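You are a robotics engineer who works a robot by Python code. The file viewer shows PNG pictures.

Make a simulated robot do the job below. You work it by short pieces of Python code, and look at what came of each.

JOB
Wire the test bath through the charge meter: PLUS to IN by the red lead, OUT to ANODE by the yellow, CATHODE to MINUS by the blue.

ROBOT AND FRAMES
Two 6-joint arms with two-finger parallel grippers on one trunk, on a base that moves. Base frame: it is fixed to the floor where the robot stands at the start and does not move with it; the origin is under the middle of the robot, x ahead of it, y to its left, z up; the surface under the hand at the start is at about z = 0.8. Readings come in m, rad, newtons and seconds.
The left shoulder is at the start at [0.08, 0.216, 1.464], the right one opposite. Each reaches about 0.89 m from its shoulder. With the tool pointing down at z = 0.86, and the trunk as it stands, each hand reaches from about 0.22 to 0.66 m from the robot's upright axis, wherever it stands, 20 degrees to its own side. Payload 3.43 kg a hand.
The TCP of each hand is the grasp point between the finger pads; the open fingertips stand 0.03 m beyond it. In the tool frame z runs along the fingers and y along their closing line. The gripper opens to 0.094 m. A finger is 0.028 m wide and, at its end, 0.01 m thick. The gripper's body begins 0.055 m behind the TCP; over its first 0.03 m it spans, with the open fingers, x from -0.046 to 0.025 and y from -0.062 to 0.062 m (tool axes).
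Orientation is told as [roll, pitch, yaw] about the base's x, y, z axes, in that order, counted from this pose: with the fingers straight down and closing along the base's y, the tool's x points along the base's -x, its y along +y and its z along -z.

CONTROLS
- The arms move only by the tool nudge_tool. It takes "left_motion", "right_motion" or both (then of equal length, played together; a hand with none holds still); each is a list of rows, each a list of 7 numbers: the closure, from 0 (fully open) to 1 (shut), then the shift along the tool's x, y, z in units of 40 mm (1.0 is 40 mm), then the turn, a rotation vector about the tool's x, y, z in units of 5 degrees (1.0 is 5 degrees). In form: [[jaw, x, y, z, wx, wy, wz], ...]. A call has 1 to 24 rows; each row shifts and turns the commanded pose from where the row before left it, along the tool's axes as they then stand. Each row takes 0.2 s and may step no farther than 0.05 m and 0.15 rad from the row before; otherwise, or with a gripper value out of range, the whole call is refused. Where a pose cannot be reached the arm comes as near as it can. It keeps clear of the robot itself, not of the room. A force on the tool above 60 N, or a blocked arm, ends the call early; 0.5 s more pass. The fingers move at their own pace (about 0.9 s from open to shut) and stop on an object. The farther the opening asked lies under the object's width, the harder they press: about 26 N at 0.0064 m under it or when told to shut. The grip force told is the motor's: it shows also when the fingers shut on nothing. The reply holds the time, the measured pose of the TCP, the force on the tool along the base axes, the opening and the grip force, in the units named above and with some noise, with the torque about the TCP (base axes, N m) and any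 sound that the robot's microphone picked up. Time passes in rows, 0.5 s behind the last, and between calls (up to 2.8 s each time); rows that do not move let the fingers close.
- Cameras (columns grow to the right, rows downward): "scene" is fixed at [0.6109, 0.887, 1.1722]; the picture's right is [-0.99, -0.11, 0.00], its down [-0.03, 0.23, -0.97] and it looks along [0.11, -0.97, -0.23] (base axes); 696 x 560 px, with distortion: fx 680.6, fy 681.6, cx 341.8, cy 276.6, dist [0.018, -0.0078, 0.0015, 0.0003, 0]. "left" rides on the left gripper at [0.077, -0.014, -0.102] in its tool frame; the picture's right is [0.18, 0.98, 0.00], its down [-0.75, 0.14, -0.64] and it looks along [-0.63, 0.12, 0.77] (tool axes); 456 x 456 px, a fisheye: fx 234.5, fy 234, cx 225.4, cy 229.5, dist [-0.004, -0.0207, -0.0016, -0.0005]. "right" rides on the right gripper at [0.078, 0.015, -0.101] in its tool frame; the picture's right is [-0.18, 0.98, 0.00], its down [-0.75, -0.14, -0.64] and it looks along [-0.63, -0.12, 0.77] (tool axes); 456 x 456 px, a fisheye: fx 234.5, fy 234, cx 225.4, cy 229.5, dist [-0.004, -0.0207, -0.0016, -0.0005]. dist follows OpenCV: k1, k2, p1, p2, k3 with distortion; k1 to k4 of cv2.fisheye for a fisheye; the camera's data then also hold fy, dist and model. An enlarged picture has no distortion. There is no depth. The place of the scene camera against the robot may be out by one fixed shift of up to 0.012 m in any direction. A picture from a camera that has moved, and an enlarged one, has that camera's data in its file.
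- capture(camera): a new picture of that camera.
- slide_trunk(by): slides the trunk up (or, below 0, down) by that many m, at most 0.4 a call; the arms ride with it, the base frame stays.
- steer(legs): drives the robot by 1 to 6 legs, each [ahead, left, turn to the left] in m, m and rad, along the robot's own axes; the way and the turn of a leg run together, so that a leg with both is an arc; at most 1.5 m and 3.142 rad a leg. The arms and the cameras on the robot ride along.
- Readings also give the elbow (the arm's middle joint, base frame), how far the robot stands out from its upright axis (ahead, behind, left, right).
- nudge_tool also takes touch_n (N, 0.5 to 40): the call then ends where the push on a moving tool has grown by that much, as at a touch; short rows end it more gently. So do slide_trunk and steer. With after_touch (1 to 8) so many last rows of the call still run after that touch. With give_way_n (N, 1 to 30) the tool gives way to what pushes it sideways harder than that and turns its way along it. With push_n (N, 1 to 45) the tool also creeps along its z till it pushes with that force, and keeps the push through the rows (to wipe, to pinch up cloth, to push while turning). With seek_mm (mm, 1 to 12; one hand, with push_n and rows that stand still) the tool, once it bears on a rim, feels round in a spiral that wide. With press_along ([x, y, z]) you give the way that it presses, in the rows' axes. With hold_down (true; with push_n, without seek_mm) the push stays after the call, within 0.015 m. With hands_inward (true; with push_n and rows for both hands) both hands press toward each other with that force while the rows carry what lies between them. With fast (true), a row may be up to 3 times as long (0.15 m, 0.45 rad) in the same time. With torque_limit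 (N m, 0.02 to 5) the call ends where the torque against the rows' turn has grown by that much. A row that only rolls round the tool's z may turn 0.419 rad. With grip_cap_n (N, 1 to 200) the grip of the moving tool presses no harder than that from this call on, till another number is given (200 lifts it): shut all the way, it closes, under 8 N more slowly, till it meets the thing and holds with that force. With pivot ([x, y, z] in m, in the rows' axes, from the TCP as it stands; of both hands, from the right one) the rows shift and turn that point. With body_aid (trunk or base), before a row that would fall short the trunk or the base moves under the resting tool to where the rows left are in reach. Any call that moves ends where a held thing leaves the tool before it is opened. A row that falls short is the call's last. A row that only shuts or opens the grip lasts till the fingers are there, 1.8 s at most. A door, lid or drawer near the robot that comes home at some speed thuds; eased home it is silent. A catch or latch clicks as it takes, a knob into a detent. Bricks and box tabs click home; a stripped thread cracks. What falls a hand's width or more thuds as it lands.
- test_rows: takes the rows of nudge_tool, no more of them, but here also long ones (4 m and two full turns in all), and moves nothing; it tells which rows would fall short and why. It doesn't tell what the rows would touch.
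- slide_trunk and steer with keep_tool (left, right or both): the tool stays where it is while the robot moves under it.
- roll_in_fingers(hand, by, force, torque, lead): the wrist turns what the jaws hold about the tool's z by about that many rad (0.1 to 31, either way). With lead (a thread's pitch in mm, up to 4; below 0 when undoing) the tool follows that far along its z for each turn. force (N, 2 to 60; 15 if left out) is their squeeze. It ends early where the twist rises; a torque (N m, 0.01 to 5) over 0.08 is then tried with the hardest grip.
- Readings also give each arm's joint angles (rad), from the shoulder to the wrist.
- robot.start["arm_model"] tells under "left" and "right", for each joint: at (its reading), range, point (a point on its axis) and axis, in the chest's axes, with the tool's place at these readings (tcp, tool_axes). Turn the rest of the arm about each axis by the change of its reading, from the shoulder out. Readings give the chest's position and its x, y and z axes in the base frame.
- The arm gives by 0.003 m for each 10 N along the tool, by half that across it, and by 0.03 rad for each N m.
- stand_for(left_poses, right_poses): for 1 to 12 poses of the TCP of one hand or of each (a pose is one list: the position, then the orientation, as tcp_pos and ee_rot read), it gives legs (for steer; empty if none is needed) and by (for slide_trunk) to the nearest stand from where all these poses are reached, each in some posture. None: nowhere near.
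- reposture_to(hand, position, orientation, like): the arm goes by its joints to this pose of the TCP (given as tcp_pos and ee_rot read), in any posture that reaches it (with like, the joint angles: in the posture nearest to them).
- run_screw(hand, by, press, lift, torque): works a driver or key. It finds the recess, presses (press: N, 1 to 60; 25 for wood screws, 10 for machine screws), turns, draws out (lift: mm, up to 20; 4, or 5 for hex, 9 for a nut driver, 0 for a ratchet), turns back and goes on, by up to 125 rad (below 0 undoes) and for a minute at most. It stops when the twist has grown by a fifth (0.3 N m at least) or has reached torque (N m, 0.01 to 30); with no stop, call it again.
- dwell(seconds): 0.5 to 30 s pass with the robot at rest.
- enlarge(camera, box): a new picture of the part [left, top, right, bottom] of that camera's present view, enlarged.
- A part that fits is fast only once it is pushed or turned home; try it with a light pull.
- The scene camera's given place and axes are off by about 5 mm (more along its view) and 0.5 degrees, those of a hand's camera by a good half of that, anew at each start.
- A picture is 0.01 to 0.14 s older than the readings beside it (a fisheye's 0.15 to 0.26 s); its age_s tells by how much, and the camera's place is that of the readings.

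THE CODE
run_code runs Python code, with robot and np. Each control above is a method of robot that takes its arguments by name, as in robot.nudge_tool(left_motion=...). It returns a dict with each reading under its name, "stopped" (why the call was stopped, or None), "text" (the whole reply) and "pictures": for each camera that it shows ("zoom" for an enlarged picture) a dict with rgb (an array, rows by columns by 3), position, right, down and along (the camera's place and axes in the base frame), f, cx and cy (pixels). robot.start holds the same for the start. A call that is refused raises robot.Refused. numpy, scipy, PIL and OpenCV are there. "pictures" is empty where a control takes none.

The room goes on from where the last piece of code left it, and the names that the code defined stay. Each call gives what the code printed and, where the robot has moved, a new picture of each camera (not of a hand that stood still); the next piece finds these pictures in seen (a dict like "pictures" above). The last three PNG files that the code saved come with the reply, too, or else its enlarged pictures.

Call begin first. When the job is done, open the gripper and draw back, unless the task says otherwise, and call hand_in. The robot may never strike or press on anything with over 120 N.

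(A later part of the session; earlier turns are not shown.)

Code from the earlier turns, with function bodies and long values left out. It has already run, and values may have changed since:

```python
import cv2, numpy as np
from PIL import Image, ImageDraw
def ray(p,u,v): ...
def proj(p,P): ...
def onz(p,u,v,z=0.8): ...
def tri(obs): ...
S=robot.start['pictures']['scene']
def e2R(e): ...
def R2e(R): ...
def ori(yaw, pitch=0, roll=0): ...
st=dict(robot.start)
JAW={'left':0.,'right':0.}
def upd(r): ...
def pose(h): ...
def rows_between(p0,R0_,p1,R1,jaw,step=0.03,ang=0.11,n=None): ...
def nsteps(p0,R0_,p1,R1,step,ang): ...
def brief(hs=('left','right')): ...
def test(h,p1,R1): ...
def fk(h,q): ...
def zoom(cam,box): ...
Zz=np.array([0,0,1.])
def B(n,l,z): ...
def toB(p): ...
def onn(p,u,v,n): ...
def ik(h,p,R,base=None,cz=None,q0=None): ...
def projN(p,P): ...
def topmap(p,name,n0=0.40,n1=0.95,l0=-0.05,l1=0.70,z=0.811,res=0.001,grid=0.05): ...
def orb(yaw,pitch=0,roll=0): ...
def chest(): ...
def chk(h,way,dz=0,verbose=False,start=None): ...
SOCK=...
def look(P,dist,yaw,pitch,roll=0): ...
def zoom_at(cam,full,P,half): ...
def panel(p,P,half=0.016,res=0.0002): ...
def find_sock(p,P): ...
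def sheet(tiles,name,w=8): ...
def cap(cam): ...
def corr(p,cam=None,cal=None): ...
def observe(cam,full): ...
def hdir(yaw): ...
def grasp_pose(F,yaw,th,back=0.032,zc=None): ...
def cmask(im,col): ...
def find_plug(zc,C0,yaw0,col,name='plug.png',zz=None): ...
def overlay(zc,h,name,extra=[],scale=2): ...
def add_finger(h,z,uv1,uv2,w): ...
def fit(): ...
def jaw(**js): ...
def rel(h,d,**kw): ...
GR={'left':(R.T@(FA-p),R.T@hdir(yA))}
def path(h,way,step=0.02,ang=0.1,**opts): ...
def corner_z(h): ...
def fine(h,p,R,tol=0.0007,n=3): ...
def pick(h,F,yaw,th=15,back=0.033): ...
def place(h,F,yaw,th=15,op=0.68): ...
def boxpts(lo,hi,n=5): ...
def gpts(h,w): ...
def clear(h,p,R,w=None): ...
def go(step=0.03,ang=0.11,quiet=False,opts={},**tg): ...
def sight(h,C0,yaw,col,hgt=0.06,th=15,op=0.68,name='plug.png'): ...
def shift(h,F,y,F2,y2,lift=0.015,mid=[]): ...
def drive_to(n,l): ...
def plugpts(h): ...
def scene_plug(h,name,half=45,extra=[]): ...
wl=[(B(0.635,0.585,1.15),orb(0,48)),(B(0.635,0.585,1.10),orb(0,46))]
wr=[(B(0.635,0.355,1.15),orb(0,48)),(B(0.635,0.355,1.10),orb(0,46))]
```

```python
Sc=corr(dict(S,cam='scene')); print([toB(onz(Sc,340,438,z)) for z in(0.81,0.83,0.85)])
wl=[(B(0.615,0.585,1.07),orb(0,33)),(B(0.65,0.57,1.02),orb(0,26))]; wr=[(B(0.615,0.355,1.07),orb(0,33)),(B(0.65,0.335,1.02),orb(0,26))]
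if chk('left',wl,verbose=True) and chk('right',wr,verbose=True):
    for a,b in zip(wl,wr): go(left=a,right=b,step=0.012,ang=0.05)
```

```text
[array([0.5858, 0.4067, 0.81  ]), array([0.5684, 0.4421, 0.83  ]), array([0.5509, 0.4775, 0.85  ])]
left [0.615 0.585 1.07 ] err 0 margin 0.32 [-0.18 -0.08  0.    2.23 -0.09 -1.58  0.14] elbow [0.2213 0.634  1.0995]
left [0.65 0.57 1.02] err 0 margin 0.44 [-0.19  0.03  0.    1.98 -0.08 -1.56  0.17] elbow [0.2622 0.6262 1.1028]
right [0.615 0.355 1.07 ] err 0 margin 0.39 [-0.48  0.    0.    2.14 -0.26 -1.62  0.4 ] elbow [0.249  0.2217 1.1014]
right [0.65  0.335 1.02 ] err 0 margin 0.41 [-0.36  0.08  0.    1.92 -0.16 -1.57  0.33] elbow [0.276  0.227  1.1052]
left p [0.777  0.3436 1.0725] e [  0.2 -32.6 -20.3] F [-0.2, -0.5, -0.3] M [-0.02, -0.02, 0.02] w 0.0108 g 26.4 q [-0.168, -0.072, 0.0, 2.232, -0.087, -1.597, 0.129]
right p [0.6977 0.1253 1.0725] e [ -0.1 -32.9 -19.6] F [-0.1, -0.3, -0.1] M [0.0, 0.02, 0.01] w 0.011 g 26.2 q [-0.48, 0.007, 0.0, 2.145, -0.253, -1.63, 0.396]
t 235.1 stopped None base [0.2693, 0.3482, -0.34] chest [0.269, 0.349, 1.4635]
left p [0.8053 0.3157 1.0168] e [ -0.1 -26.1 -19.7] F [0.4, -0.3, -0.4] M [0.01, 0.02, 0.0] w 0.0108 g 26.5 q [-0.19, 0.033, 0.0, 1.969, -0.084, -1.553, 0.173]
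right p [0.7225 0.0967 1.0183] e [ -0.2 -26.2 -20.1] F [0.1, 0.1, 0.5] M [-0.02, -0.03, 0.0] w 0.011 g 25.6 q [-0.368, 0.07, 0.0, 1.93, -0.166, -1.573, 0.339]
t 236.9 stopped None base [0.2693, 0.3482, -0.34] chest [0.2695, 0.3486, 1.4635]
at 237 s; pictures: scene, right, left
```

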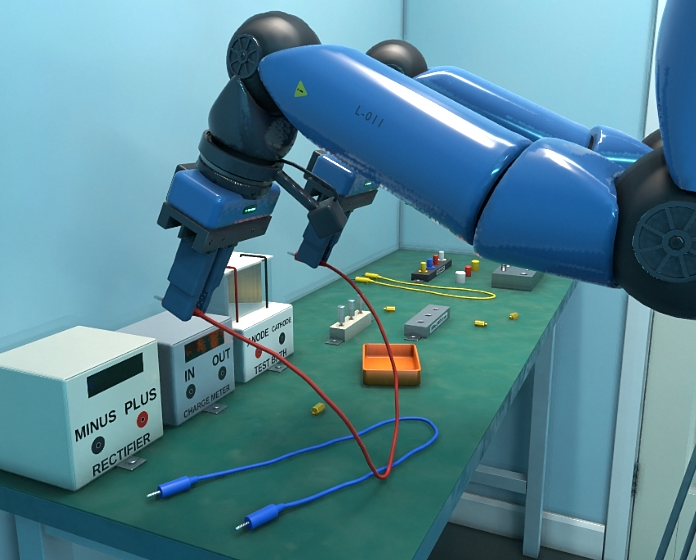

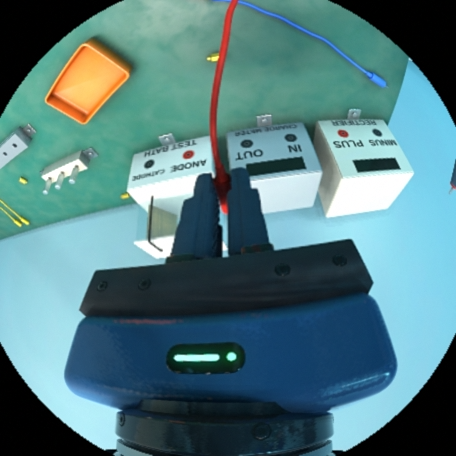

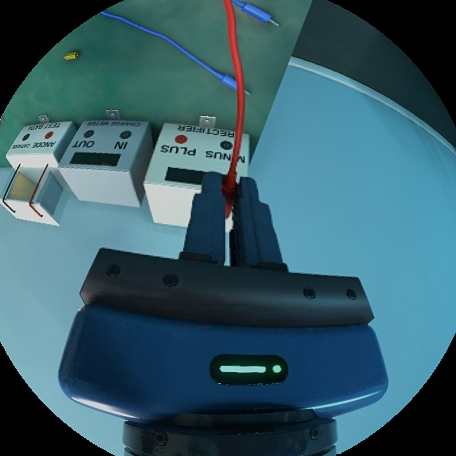

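```python
PY=0.9; PD=hdir(PY)
def ins_pose(h,k,gap,off=(0,0)):
    th=np.degrees(np.arcsin(GR[h][1][2])); R=orb(PY,th)
    F=SOCK[k]-PD*gap+off[0]*np.cross(Zz,PD)+off[1]*Zz
    return F-R@GR[h][0],R
pi,Ri=ins_pose('left','PLUS',0.034); print(toB(pi),clear('left',pi,Ri),clear('left',*ins_pose('left','PLUS',0)))
wl=[(B(0.69,0.54,0.94),orb(0,19)),(pi,Ri)]; wr=[(B(0.675,0.315,0.99),orb(0,24)),(B(0.68,0.295,0.96),orb(5,22))]
if chk('left',wl+[ins_pose('left','PLUS',-0.01)],verbose=True) and chk('right',wr,verbose=True):
    for a,b in zip(wl,wr): go(left=a,right=b,step=0.012,ang=0.05)
    fine('left',pi,Ri)
    zl=scene_plug('left','a.png',50,[SOCK['PLUS']])
    fr=cap('right'); zr=zoom_at('right',fr,SOCK['PLUS']-0.015*PD,36); F,d=plugpts('left'); overlay(corr(zr),'left','b.png',[F,F+0.014*d,SOCK['PLUS']],scale=1)
    fl=cap('left'); zl2=zoom_at('left',fl,SOCK['PLUS']-0.03*PD,40); overlay(corr(zl2),'left','c.png',[F,F+0.014*d,SOCK['PLUS']],scale=1)
```

```text
[0.7146 0.5102 0.8625] ('rect', 0.0324, 0.0289) ('rect', 0.0058, 0.0289)
left [0.69 0.54 0.94] err 0 margin 0.52 [-0.23  0.18  0.    1.57 -0.07 -1.43  0.23] elbow [0.3125 0.6123 1.1136]
left [0.7146 0.5102 0.8625] err 0 margin 0.68 [-0.28  0.33  0.    1.12 -0.08 -1.21  0.31] elbow [0.3622 0.5936 1.1333]
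left [0.7586 0.5109 0.8625] err 0 margin 0.84 [-0.25  0.49  0.    0.87 -0.08 -1.11  0.29] elbow [0.412  0.5848 1.1618]
right [0.675 0.315 0.99 ] err 0 margin 0.51 [-0.28  0.12  0.    1.79 -0.12 -1.5   0.27] elbow [0.2923 0.2265 1.1082]
right [0.68  0.295 0.96 ] err 0 margin 0.57 [-0.21  0.12  0.    1.7  -0.05 -1.44  0.12] elbow [0.2938 0.2209 1.1082]
left p [0.8314 0.274  0.941 ] e [ -0.2 -19.  -19.5] F [0.3, 0.6, -0.1] M [-0.01, 0.02, 0.02] w 0.0108 g 25.4 q [-0.229, 0.18, 0.0, 1.58, -0.072, -1.433, 0.229]
right p [0.7435 0.0674 0.9895] e [  0.3 -23.7 -19.7] F [-1.3, -0.4, -0.9] M [-0.01, 0.01, -0.01] w 0.011 g 26.4 q [-0.281, 0.126, 0.0, 1.778, -0.108, -1.504, 0.267]
t 239.0 stopped None base [0.2693, 0.3482, -0.34] chest [0.2696, 0.3484, 1.4634]
left p [0.8477 0.2398 0.8646] e [  0.3 -15.  -19.1] F [0.6, -0.9, -0.7] M [0.01, 0.02, -0.01] w 0.0108 g 26.3 q [-0.272, 0.333, 0.0, 1.134, -0.082, -1.216, 0.3]
right p [0.7394 0.0457 0.9603] e [ -0.1 -22.1 -14.8] F [-0.2, -1.2, -0.4] M [0.01, 0.0, 0.01] w 0.011 g 25.8 q [-0.208, 0.12, 0.0, 1.7, -0.047, -1.436, 0.12]
t 241.1 stopped None base [0.2693, 0.3482, -0.34] chest [0.2694, 0.3484, 1.4635]
at 244 s; pictures: scene, right, left, a.png, b.png, c.png
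```

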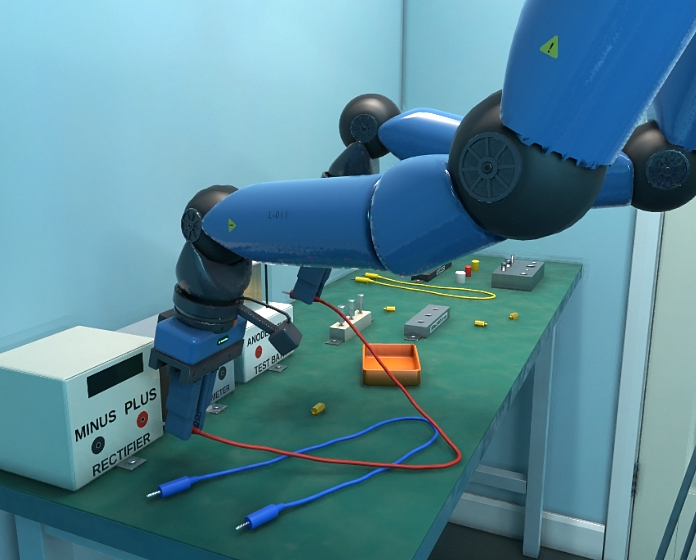

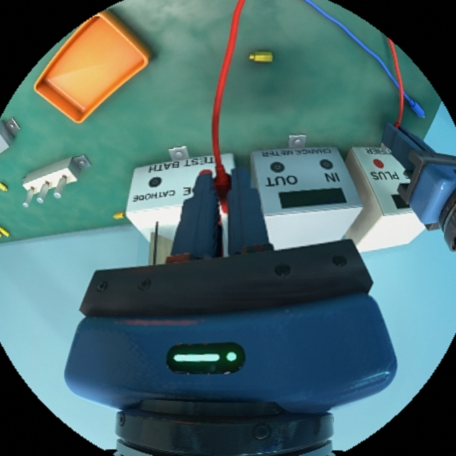

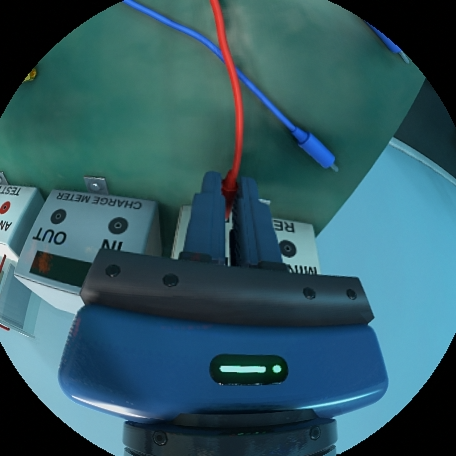

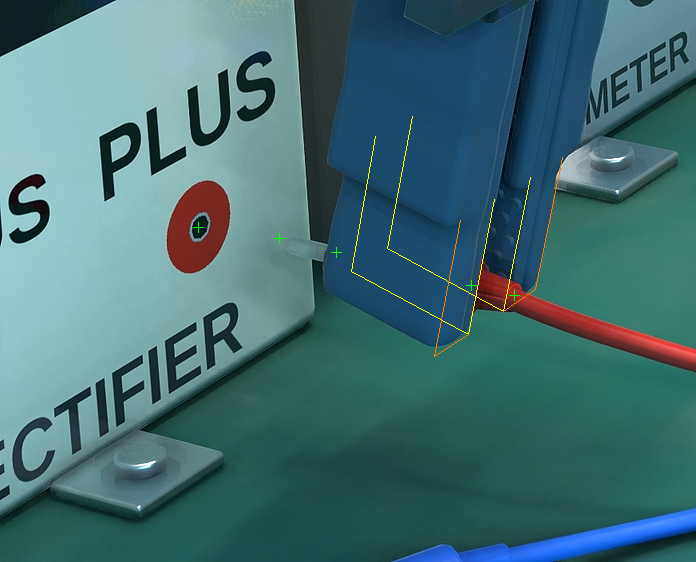

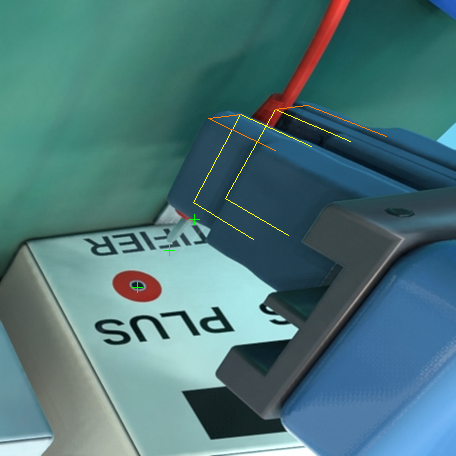

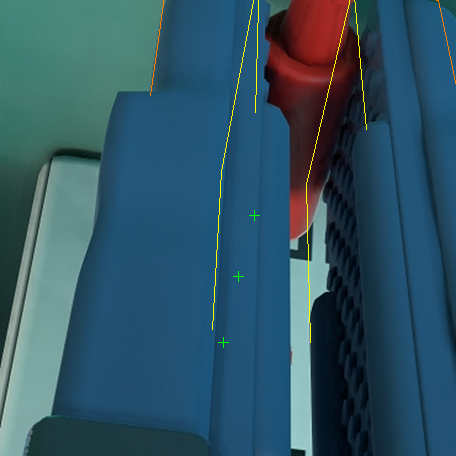

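```python
PL=np.cross(Zz,PD)
def nud(h,d,step=0.004,**opts):
    p,R=pose(h); d=np.array(d,float); n=int(max(1,np.ceil(np.linalg.norm(d)/step)))
    r=upd(robot.nudge_tool(**{h+'_motion':[[JAW[h]]+list(R.T@d/n/0.04)+[0,0,0]]*n},**opts)); return r
def status(h,k):
    F,d=plugpts(h); e=F+0.014*d-SOCK[k]; print('tip along/left/up mm',np.round(np.array([e@PD,e@PL,e[2]])*1000,1),'F along/left/up',np.round([np.array(st[h+'_force'])@v for v in(PD,PL,Zz)],1),'w',st[h+'_width'])
def twoview(h,k,other=True):
    S_=cap('scene'); zs=zoom_at('scene',S_,SOCK[k]-0.008*PD,28); F,d=plugpts(h); ex=[F+0.014*d,SOCK[k]]
    def mark(z,name):
        zc=corr(z); I=Image.fromarray(z['rgb']); D=ImageDraw.Draw(I)
        for q in ex:
            u,v=proj(zc,q); D.ellipse([u-2,v-2,u+2,v+2],outline=(0,255,0)); print(name,np.round([u,v],1),end=' ')
        I.save(name); print()
    mark(zs,'a.png'); zo=None
    if other:
        o='right' if h=='left' else 'left'; fo=cap(o); zo=zoom_at(o,fo,SOCK[k]-0.008*PD,14); mark(zo,'b.png')
    return zs,zo
nud('left',PD*0.016+Zz*0.001); upd(robot.dwell(seconds=0.5)); status('left','PLUS'); zs,zo=twoview('left','PLUS')
```

```text
tip along/left/up mm [-4.9 -0.5  3.2] F along/left/up [-0.7 -0.  -0.6] w 0.0108
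a.png [307.9 193.8] a.png [271.5 214. ] 
b.png [174.9 255.1] b.png [150.1 264.4]
at 246 s; pictures: scene, left, a.png, b.png
```

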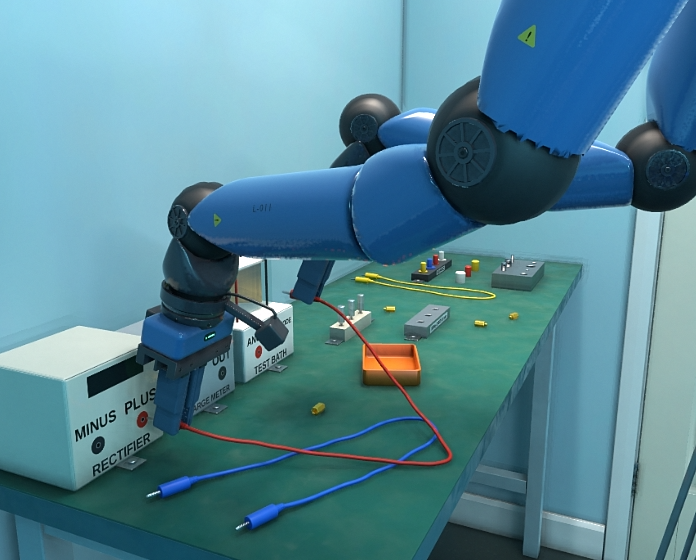

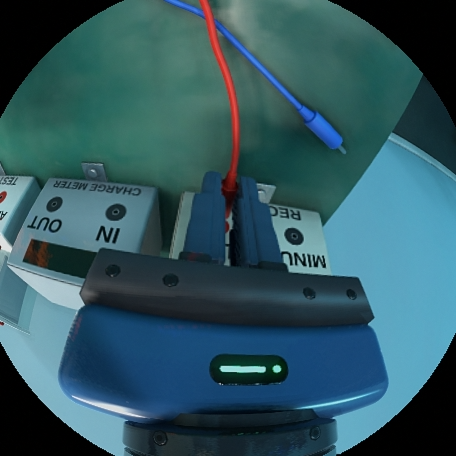

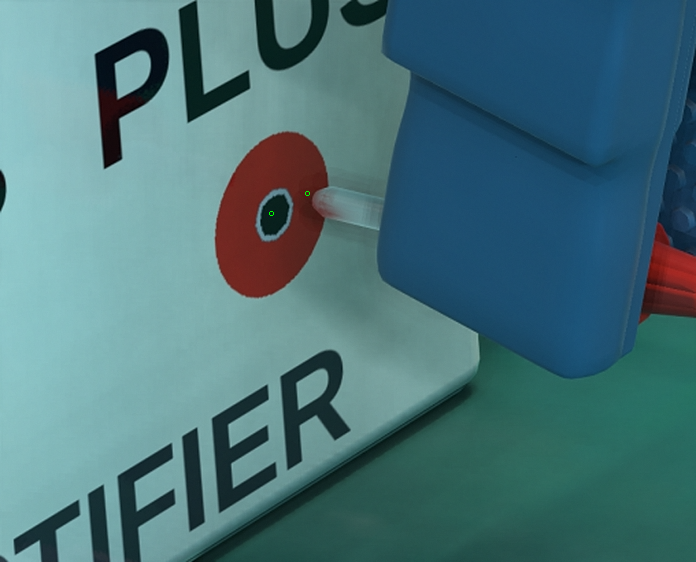

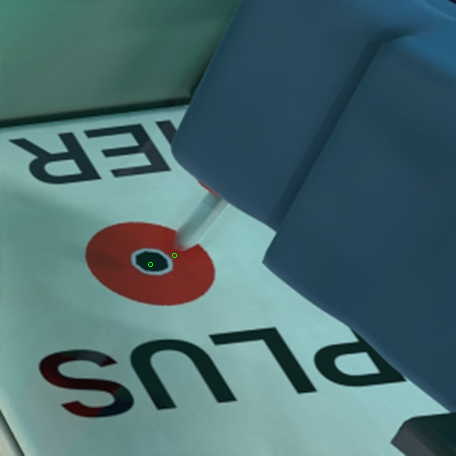

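```python
def reltip(k,*obs):
    A=[];b=[]
    for z,tip,so in obs:
        zc=corr(z); s0=proj(zc,SOCK[k]); J=np.stack([(proj(zc,SOCK[k]+v*0.001)-s0) for v in(PD,PL,Zz)],1); sc=np.linalg.norm(J)/np.sqrt(2)
        A.append(J/sc); b.append((np.array(tip)-np.array(so))/sc)
    A=np.vstack(A);b=np.concatenate(b); x=np.linalg.lstsq(A,b,rcond=None)[0]; print('tip along/left/up mm',np.round(x,2),'res',np.round(A@x-b,2)); return x
x=reltip('PLUS',(zs,(313,200),(274,214)),(zo,(176,250),(152,262)))
```

```text
tip along/left/up mm [-5.17 -0.51  2.6 ] res [-0.06 -0.08 -0.02 -0.12]
at 246 s; pictures: none, as the robot has not moved
```

```python
nud('left',PD*0.0025+PL*0.0005-Zz*0.0026); upd(robot.dwell(seconds=0.6)); status('left','PLUS'); zs,zo=twoview('left','PLUS')
```

```text
tip along/left/up mm [-2.2  1.   1.4] F along/left/up [0.1 0.6 0.5] w 0.0108
a.png [279.6 209.9] a.png [271.5 214. ] 
b.png [169.4 259.2] b.png [150.2 264.4]
at 247 s; pictures: scene, a.png, b.png
```

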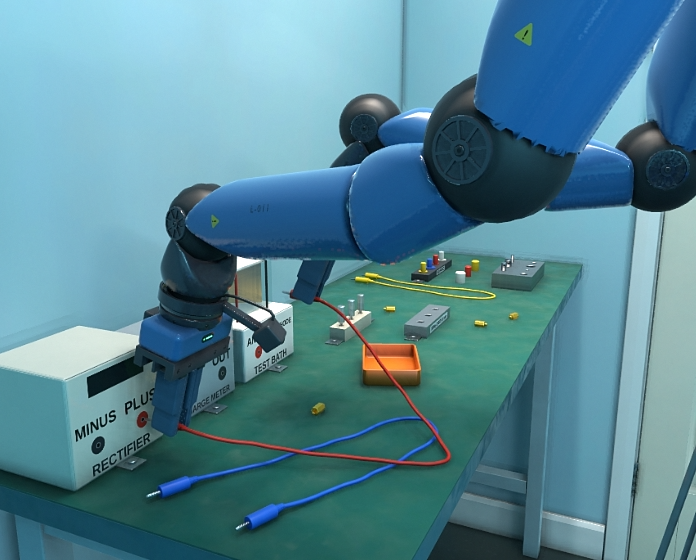

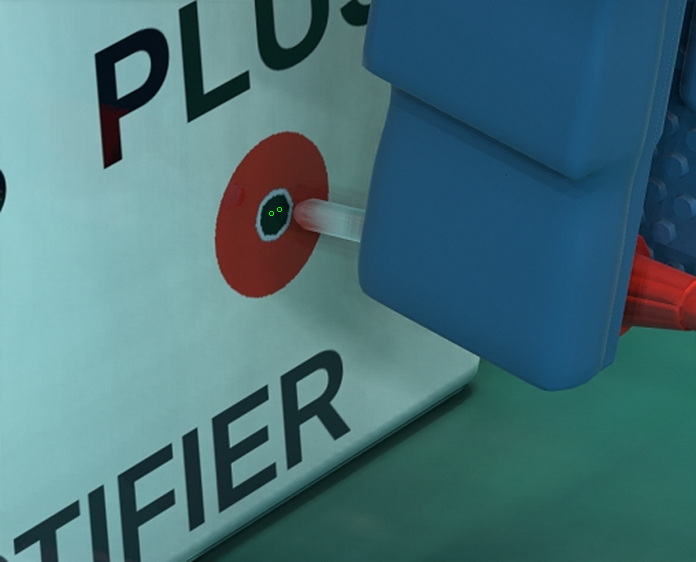

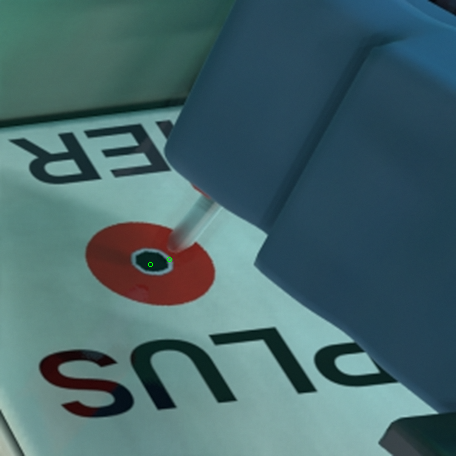

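```python
x=reltip('PLUS',(zs,(311,214),(274,214)),(zo,(176,244),(152,262)))
```

```text
tip along/left/up mm [-5.18  0.04  1.24] res [-0.11 -0.15 -0.04 -0.21]
at 247 s; pictures: none, as the robot has not moved
```

```python
nud('left',-Zz*0.0011); status('left','PLUS')
r=nud('left',PD*0.010,step=0.001,touch_n=5); print(r['stopped']); upd(robot.dwell(seconds=0.6)); status('left','PLUS'); zs,zo=twoview('left','PLUS')
```

```text
tip along/left/up mm [-2.1  2.1 -0.5] F along/left/up [ 0.   0.  -0.1] w 0.0108
stopped in row 8 (left hand): the force on the tool changed by as much as was asked; the commanded pose now lies on the row's line, as far along as the tool got
tip along/left/up mm [ 3.   0.8 -0.6] F along/left/up [-1.3  0.7  1.5] w 0.0108
a.png [245.6 217. ] a.png [271.5 214. ] 
b.png [140.5 275.1] b.png [148.5 264.1]
at 250 s; pictures: scene, left, a.png, b.png
```

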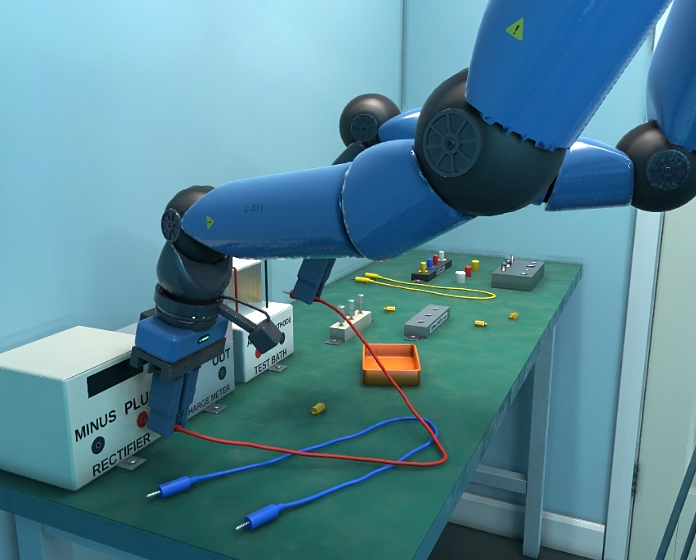

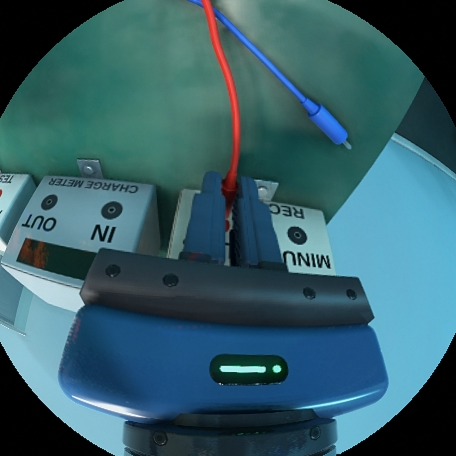

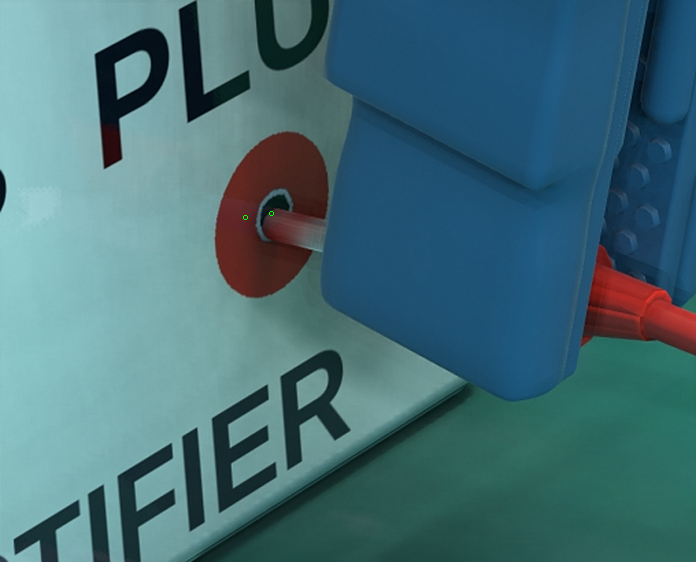

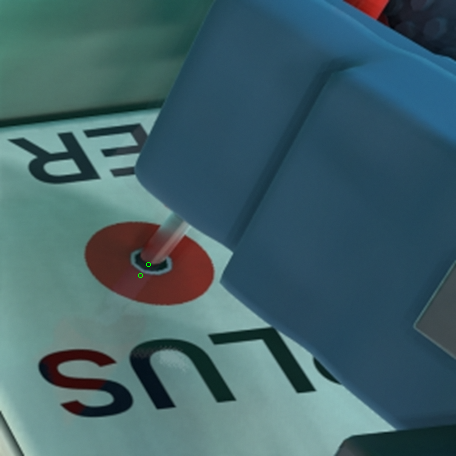

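```python
nud('left',Zz*0.0008); upd(robot.dwell(seconds=0.6)); status('left','PLUS')
r=nud('left',PD*0.008,step=0.001,touch_n=14); print(r['stopped']); print([l for l in r['text'].split('\n') if 'sound' in l or 'click' in l or 'heard' in l]); status('left','PLUS'); upd(robot.dwell(seconds=0.6)); status('left','PLUS'); zs,zo=twoview('left','PLUS')
```

```text
tip along/left/up mm [ 2.9 -0.3  1.1] F along/left/up [-1.1  0.4 -0.4] w 0.0108
None
[]
tip along/left/up mm [9.5 0.7 0.9] F along/left/up [-3.9  0.3  1.7] w 0.0108
tip along/left/up mm [9.6 0.7 0.9] F along/left/up [-4.7  0.6  1.5] w 0.0108
a.png [198.4 192.5] a.png [271.5 214. ] 
b.png [111.9 315.2] b.png [141.7 265.8]
at 254 s; pictures: scene, left, a.png, b.png
```

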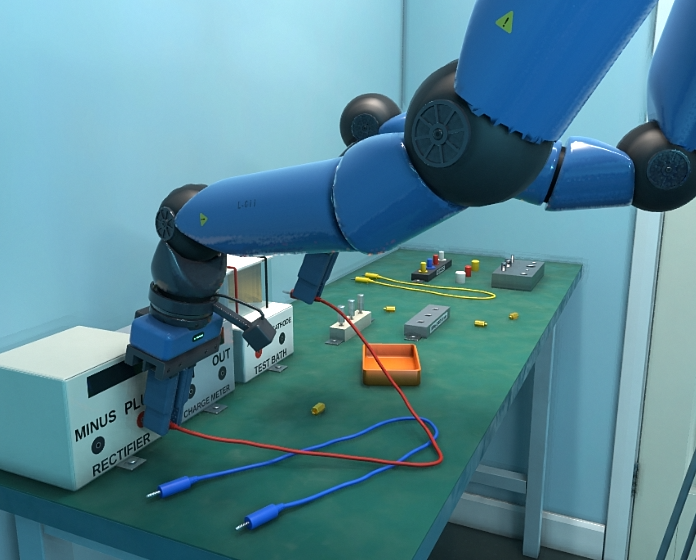

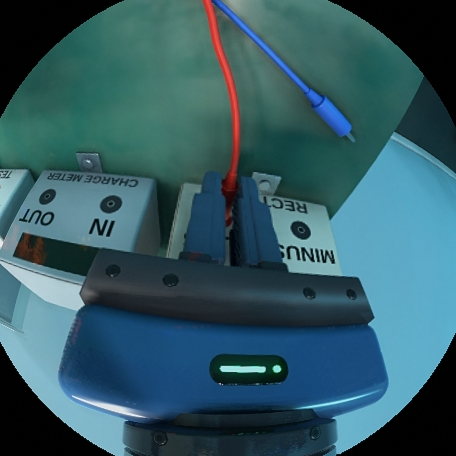

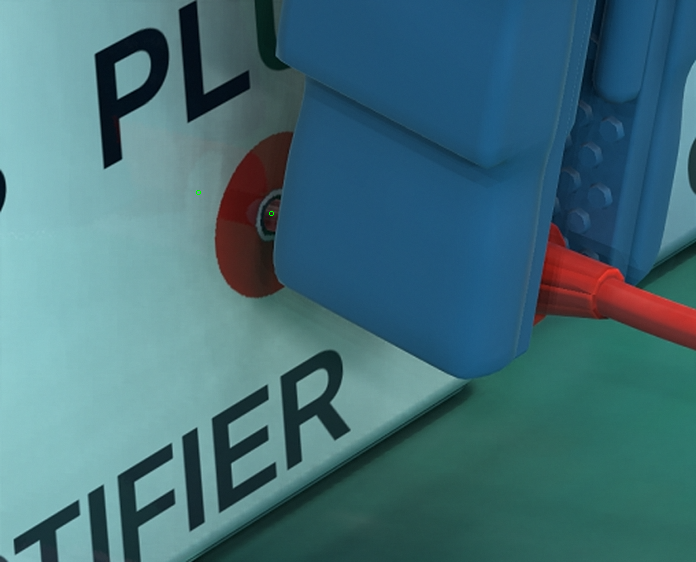

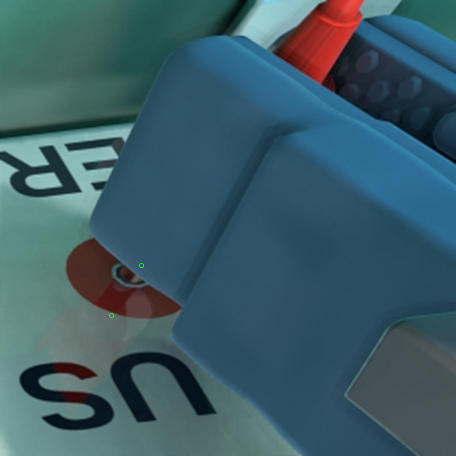

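```python
for i in range(4):
    r=nud('left',PD*0.0025,step=0.00085,touch_n=10); print(r['stopped']); upd(robot.dwell(seconds=0.6)); status('left','PLUS')
    if r['stopped'] or np.array(st['left_force'])@PD<-13: break
print(r['text'][-400:]); zs,zo=twoview('left','PLUS')
```

```text
None
tip along/left/up mm [11.5  0.7  0.5] F along/left/up [-8.5 -0.9  2. ] w 0.0108
None
tip along/left/up mm [11.7  0.7  0.3] F along/left/up [-9.6 -2.6  2.4] w 0.0108
None
tip along/left/up mm [15.7  0.1 -0.1] F along/left/up [-8.9 -0.4  1.6] w 0.0108
None
tip along/left/up mm [15.9  0.1 -0.1] F along/left/up [-11.2  -0.7   3.2] w 0.0108
, 0.0, 1.696, -0.049, -1.435, 0.124]
right_elbow: [0.3518, 0.1086, 1.107]
left joints allow a turn about the tool's z of: [3.316, -2.618]
trunk travel left (down, up): [-0.795, 0.045]
robot x, y, heading: [0.2692, 0.3483, -0.34]
stands out: [0.647, 0.412, 0.364, 0.338]
chest position: [0.2658, 0.3487, 1.4628]
chest axes: [[0.9419, -0.3358, 0.0017], [0.3358, 0.9419, 0.0002], [-0.0017, 0.0004, 1.0]]
a.png [159.  187.8] a.png [271.5 214. ] 
b.png [ 87.6 337.9] b.png [144.5 265.1]
at 260 s; pictures: scene, left, a.png, b.png
```

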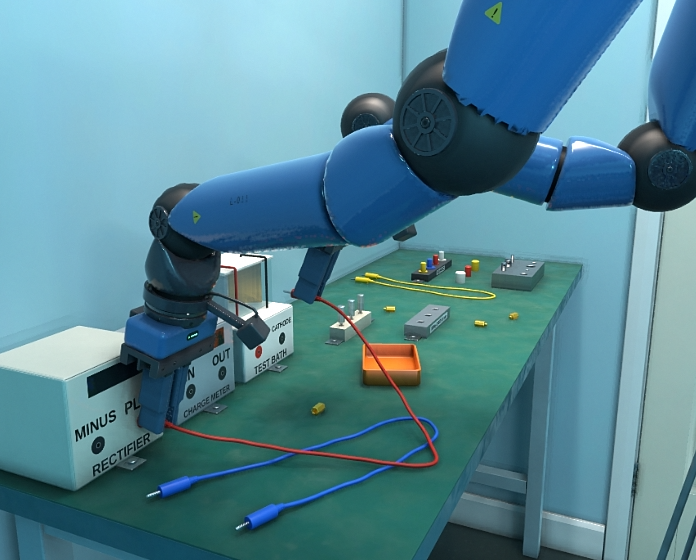

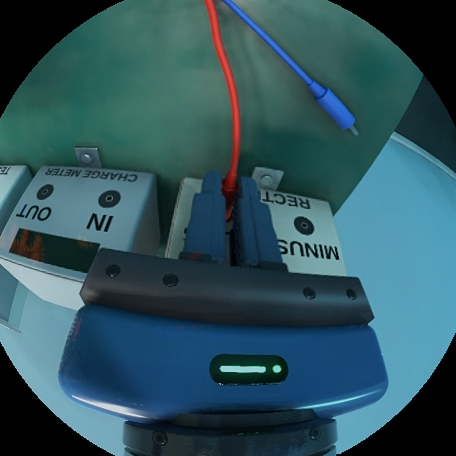

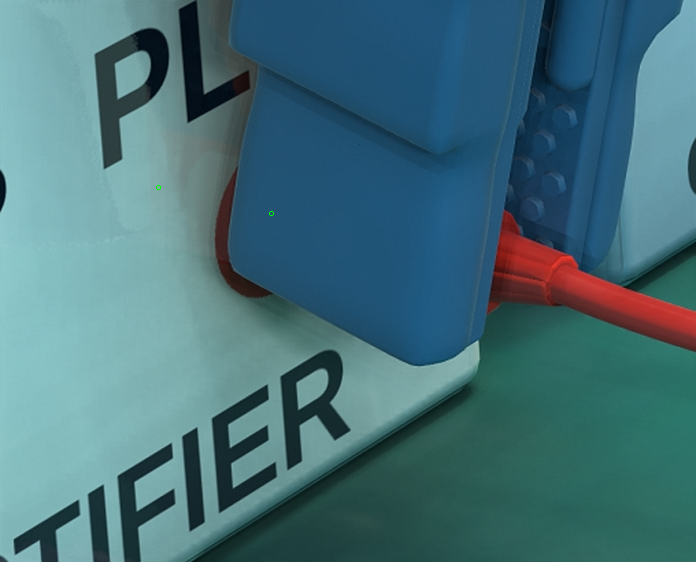

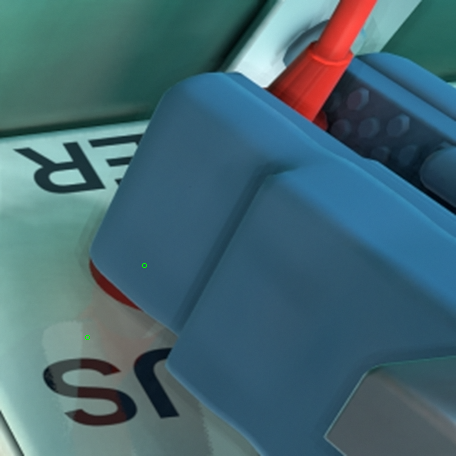

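```python
def say(r):
    std=('time_s','left_','right_','trunk','robot x','stands','chest','left joints','right joints')
    o=[l for l in r['text'].split('\n') if l and not l.startswith(std)]
    if o: print(o)
for i in range(3):
    r=nud('left',PD*0.002,step=0.0007,touch_n=8); say(r); upd(robot.dwell(seconds=0.6)); status('left','PLUS')
    if r['stopped'] or np.array(st['left_force'])@PD<-16: break
zs,zo=twoview('left','PLUS',False)
```

```text
tip along/left/up mm [15.8  0.1 -0.1] F along/left/up [-14.1   0.8   3.3] w 0.0108
tip along/left/up mm [16.   0.2 -0.5] F along/left/up [-16.6  -0.6   4.9] w 0.0108
a.png [158.1 191.4] a.png [271.5 214. ]
at 263 s; pictures: scene, a.png
```

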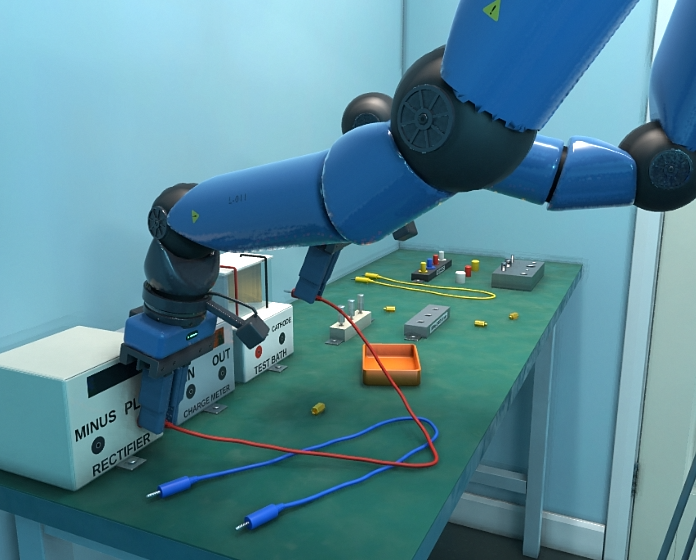

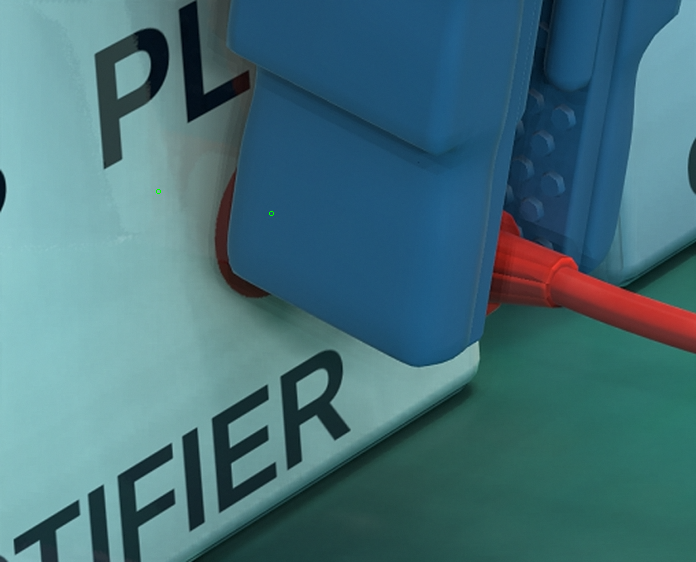

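```python
def unload(h,k,target=0.0):
    for i in range(6):
        F=np.array(st[h+'_force']); e=np.array([F@PD-target,F@PL,F[2]])
        if abs(e[0])<0.9 and np.abs(e[1:]).max()<2: break
        d=PD*np.clip(e[0]/1.7,-4,4)+PL*np.clip(e[1]/6,-.5,.5)*(abs(e[1])>1.5)+Zz*np.clip(e[2]/6,-.5,.5)*(abs(e[2])>1.5)*(abs(e[0])<6)
        nud(h,d*0.001,step=0.0015); upd(robot.dwell(seconds=0.6)); status(h,k)
unload('left','PLUS',2.5); unload('left','PLUS',0)
jaw(left=0.70)
nud('left',-PD*0.012+Zz*0.012,step=0.005); nud('left',-PD*0.015+Zz*0.04,step=0.01)
S_=cap('scene'); zs=zoom_at('scene',S_,SOCK['PLUS']-0.015*PD,32); Image.fromarray(zs['rgb']).save('a.png')
fo=cap('right'); zo=zoom_at('right',fo,SOCK['PLUS']-0.015*PD,18); Image.fromarray(zo['rgb']).save('b.png')
```

```text
tip along/left/up mm [16.   0.1 -0.4] F along/left/up [-11.   -1.2   3.9] w 0.0108
tip along/left/up mm [16.   0.1 -0.3] F along/left/up [-2.8  0.4  0.7] w 0.0108
tip along/left/up mm [16.7  0.9 -0.1] F along/left/up [ 3.5 -0.9  0.6] w 0.0108
tip along/left/up mm [16.7  0.8 -0. ] F along/left/up [-1.  -0.5  1.5] w 0.0108
tip along/left/up mm [16.6  0.9 -0.2] F along/left/up [4.1 0.6 0.8] w 0.0108
tip along/left/up mm [16.7  0.8 -0.1] F along/left/up [ 5.3 -1.2 -0.1] w 0.0108
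tip along/left/up mm [16.6  0.8 -0.1] F along/left/up [-2.1 -1.9  2. ] w 0.0108
tip along/left/up mm [16.6  0.8 -0.1] F along/left/up [ 2.4 -0.3  1. ] w 0.0108
tip along/left/up mm [16.7  0.9 -0. ] F along/left/up [-2.7 -0.7  1.3] w 0.0108
tip along/left/up mm [16.7  0.8 -0.1] F along/left/up [-0.6  0.2  0.1] w 0.0108
left p [0.8804 0.2267 0.8618] e [  0.2 -15.  -19.1] F [0.1, 0.4, 0.1] M [0.02, -0.02, -0.02] w 0.0278 g 0.1 q [-0.257, 0.463, 0.0, 0.92, -0.079, -1.133, 0.291]
t 275.4 stopped None base [0.2693, 0.3482, -0.34] chest [0.2687, 0.3487, 1.4626]
at 278 s; pictures: scene, left, a.png, b.png
```

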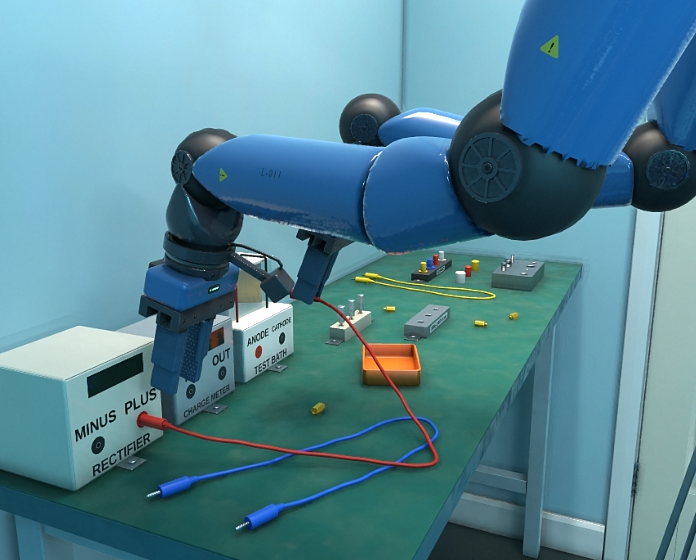

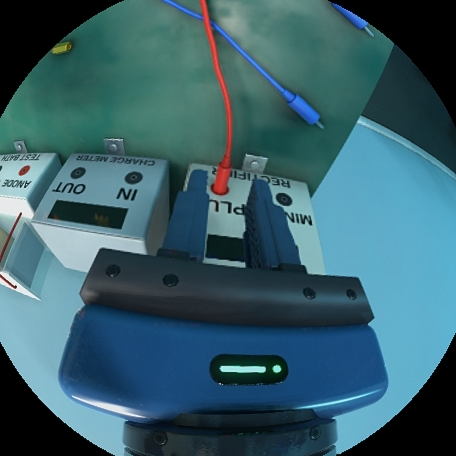

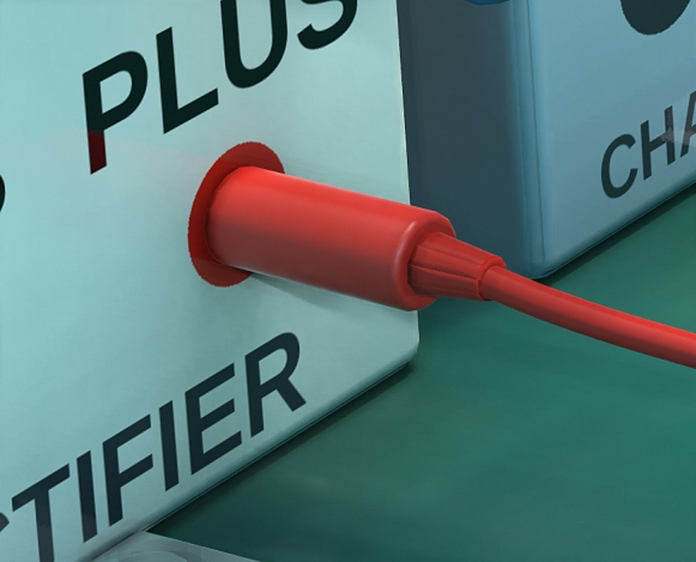

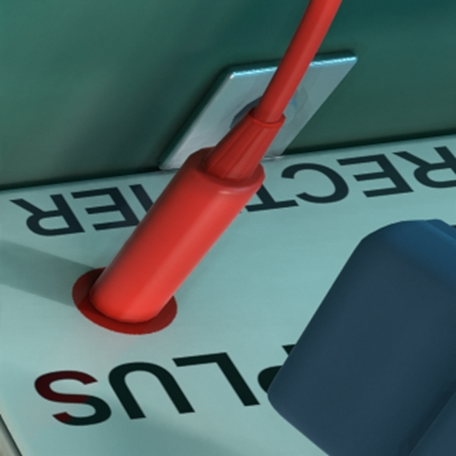

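```python
def unload(h,k,target=0.0):
    for i in range(8):
        F=np.array(st[h+'_force']); e=np.array([F@PD-target,F@PL,F[2]])
        if abs(e[0])<1.5 and np.abs(e[1:]).max()<2.5: break
        d=PD*np.clip(e[0]/(2.0 if abs(e[0])>8 else 3.5),-4,4)+PL*np.clip(e[1]/8,-.4,.4)*(abs(e[1])>2)+Zz*np.clip(e[2]/8,-.4,.4)*(abs(e[2])>2)*(abs(e[0])<6)
        nud(h,d*0.001,step=0.0015); upd(robot.dwell(seconds=0.6)); status(h,k)
wl=[(B(0.70,0.56,1.0),orb(0,22)),(B(0.76,0.62,1.08),orb(-40,25))]
if chk('left',wl,verbose=True): path('left',wl,step=0.025)
pi,Ri=ins_pose('right','IN',0.034); print(clear('right',pi,Ri),clear('right',*ins_pose('right','IN',-0.002)))
wr=[(B(0.69,0.37,0.95),orb(2,20)),(B(0.70,0.42,0.92),orb(1,17)),(pi,Ri)]
if chk('right',wr+[ins_pose('right','IN',-0.012)],verbose=True):
    path('right',wr,step=0.012); fine('right',pi,Ri)
    nud('right',PD*0.014); upd(robot.dwell(seconds=0.6)); status('right','IN'); zs,zo=twoview('right','IN')
```

```text
left [0.7  0.56 1.  ] err 0 margin 0.46 [-0.18  0.19  0.    1.73 -0.07 -1.55  0.17] elbow [0.3176 0.6159 1.1143]
left [0.76 0.62 1.08] err 0 margin 0.28 [ 0.08  0.43  0.    1.63  0.31 -1.73 -0.68] elbow [0.3972 0.6505 1.1487]
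left p [0.9278 0.3255 1.0786] e [ -0.1 -25.1 -59.8] F [-0.1, 0.2, -0.4] M [-0.02, -0.03, -0.02] w 0.0278 g 0.0 q [0.084, 0.435, 0.0, 1.618, 0.311, -1.726, -0.684]
t 281.0 stopped None base [0.2693, 0.3482, -0.34] chest [0.2697, 0.3497, 1.4624]
at [0.7627 0.6205 1.0786]
('meter', 0.0383, 0.0301) ('meter', 0.0052, 0.0301)
right [0.69 0.37 0.95] err 0 margin 0.57 [-0.38  0.23  0.    1.54 -0.12 -1.44  0.34] elbow [0.3242 0.2487 1.1176]
right [0.7  0.42 0.92] err 0 margin 0.61 [-0.46  0.34  0.    1.29 -0.13 -1.37  0.46] elbow [0.355  0.2753 1.1334]
right [0.7163 0.4245 0.8637] err 0 margin 0.74 [-0.45  0.45  0.    0.95 -0.12 -1.16  0.47] elbow [0.3879 0.2892 1.1528]
right [0.7623 0.4253 0.8637] err 0 margin 0.55 [-0.42  0.66  0.    0.58 -0.12 -1.    0.46] elbow [0.4454 0.3072 1.199 ]
right p [0.8176 0.1541 0.8656] e [  0.3 -15.1 -19.1] F [-0.6, -0.5, -0.3] M [-0.01, -0.01, 0.03] w 0.011 g 26.1 q [-0.447, 0.456, 0.0, 0.942, -0.115, -1.159, 0.471]
t 285.0 stopped None base [0.2693, 0.3482, -0.34] chest [0.2679, 0.3492, 1.4643]
at [0.7171 0.4219 0.8656]
tip along/left/up mm [-6.4  1.4  1.8] F along/left/up [-0.5  0.6 -0.2] w 0.011
a.png [319.3 223.4] a.png [284.3 223.7] 
b.png [260.6 257.9] b.png [284.9 281.5]
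at 290 s; pictures: scene, right, left, a.png, b.png
```

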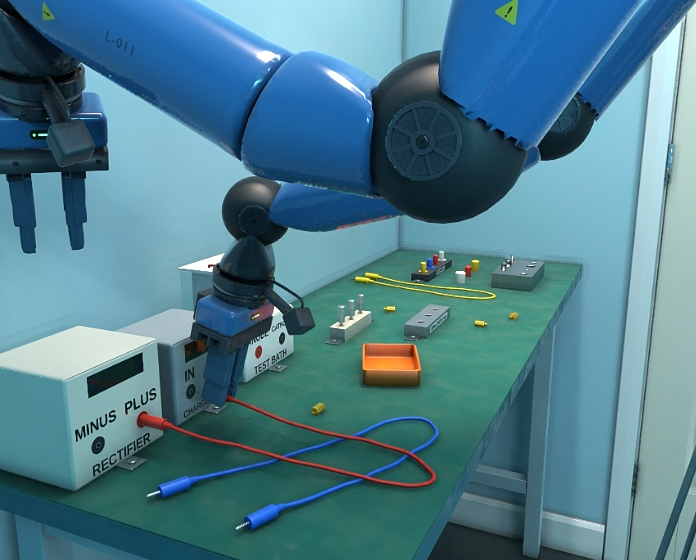

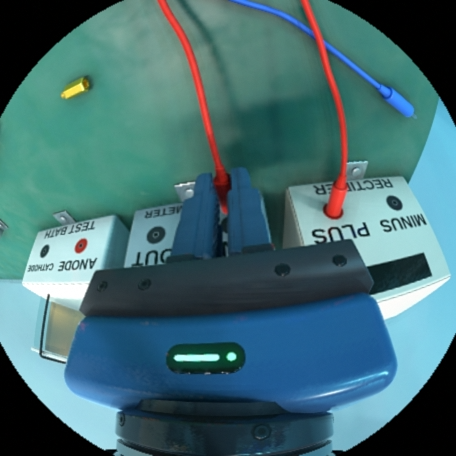

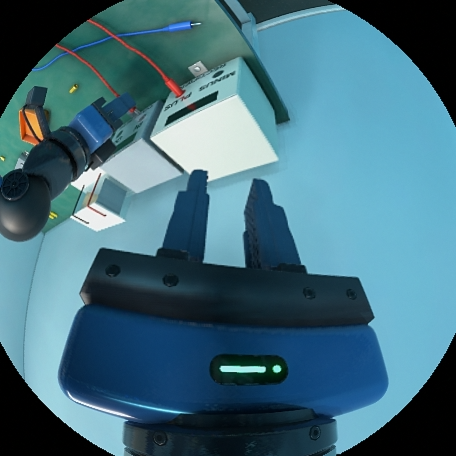

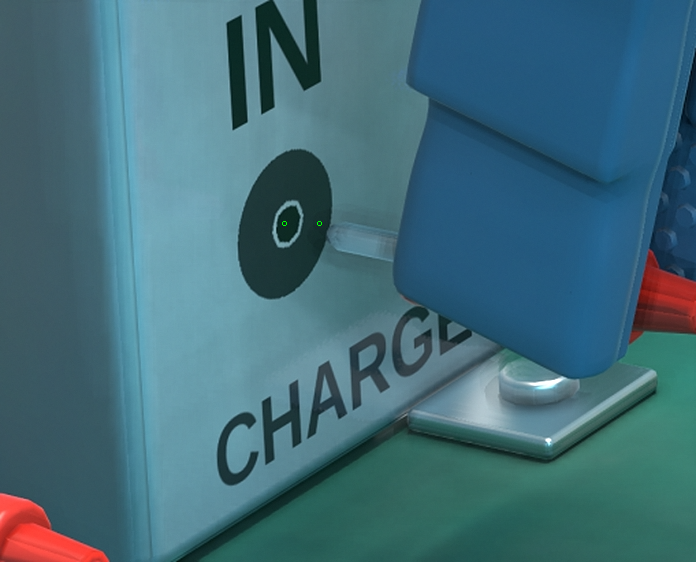

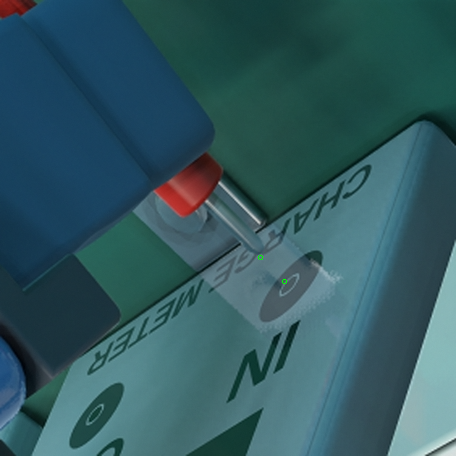

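```python
x=reltip('IN',(zs,(342,238),(287,224)),(zo,(255,245),(290,286)))
nud('right',(PD*(-4.5-x[0])-PL*x[1]-Zz*x[2])*0.001,step=0.002); upd(robot.dwell(seconds=0.6)); status('right','IN'); zs,zo=twoview('right','IN')
```

```text
tip along/left/up mm [-9.72  1.87  0.71] res [ 0.04 -0.02  0.04 -0.01]
tip along/left/up mm [-0.2  0.6 -1.1] F along/left/up [ 0.4  1.1 -0.1] w 0.011
a.png [282.9 234.5] a.png [284.3 223.7] 
b.png [287.6 275.8] b.png [285.  281.7]
at 292 s; pictures: scene, right, a.png, b.png
```

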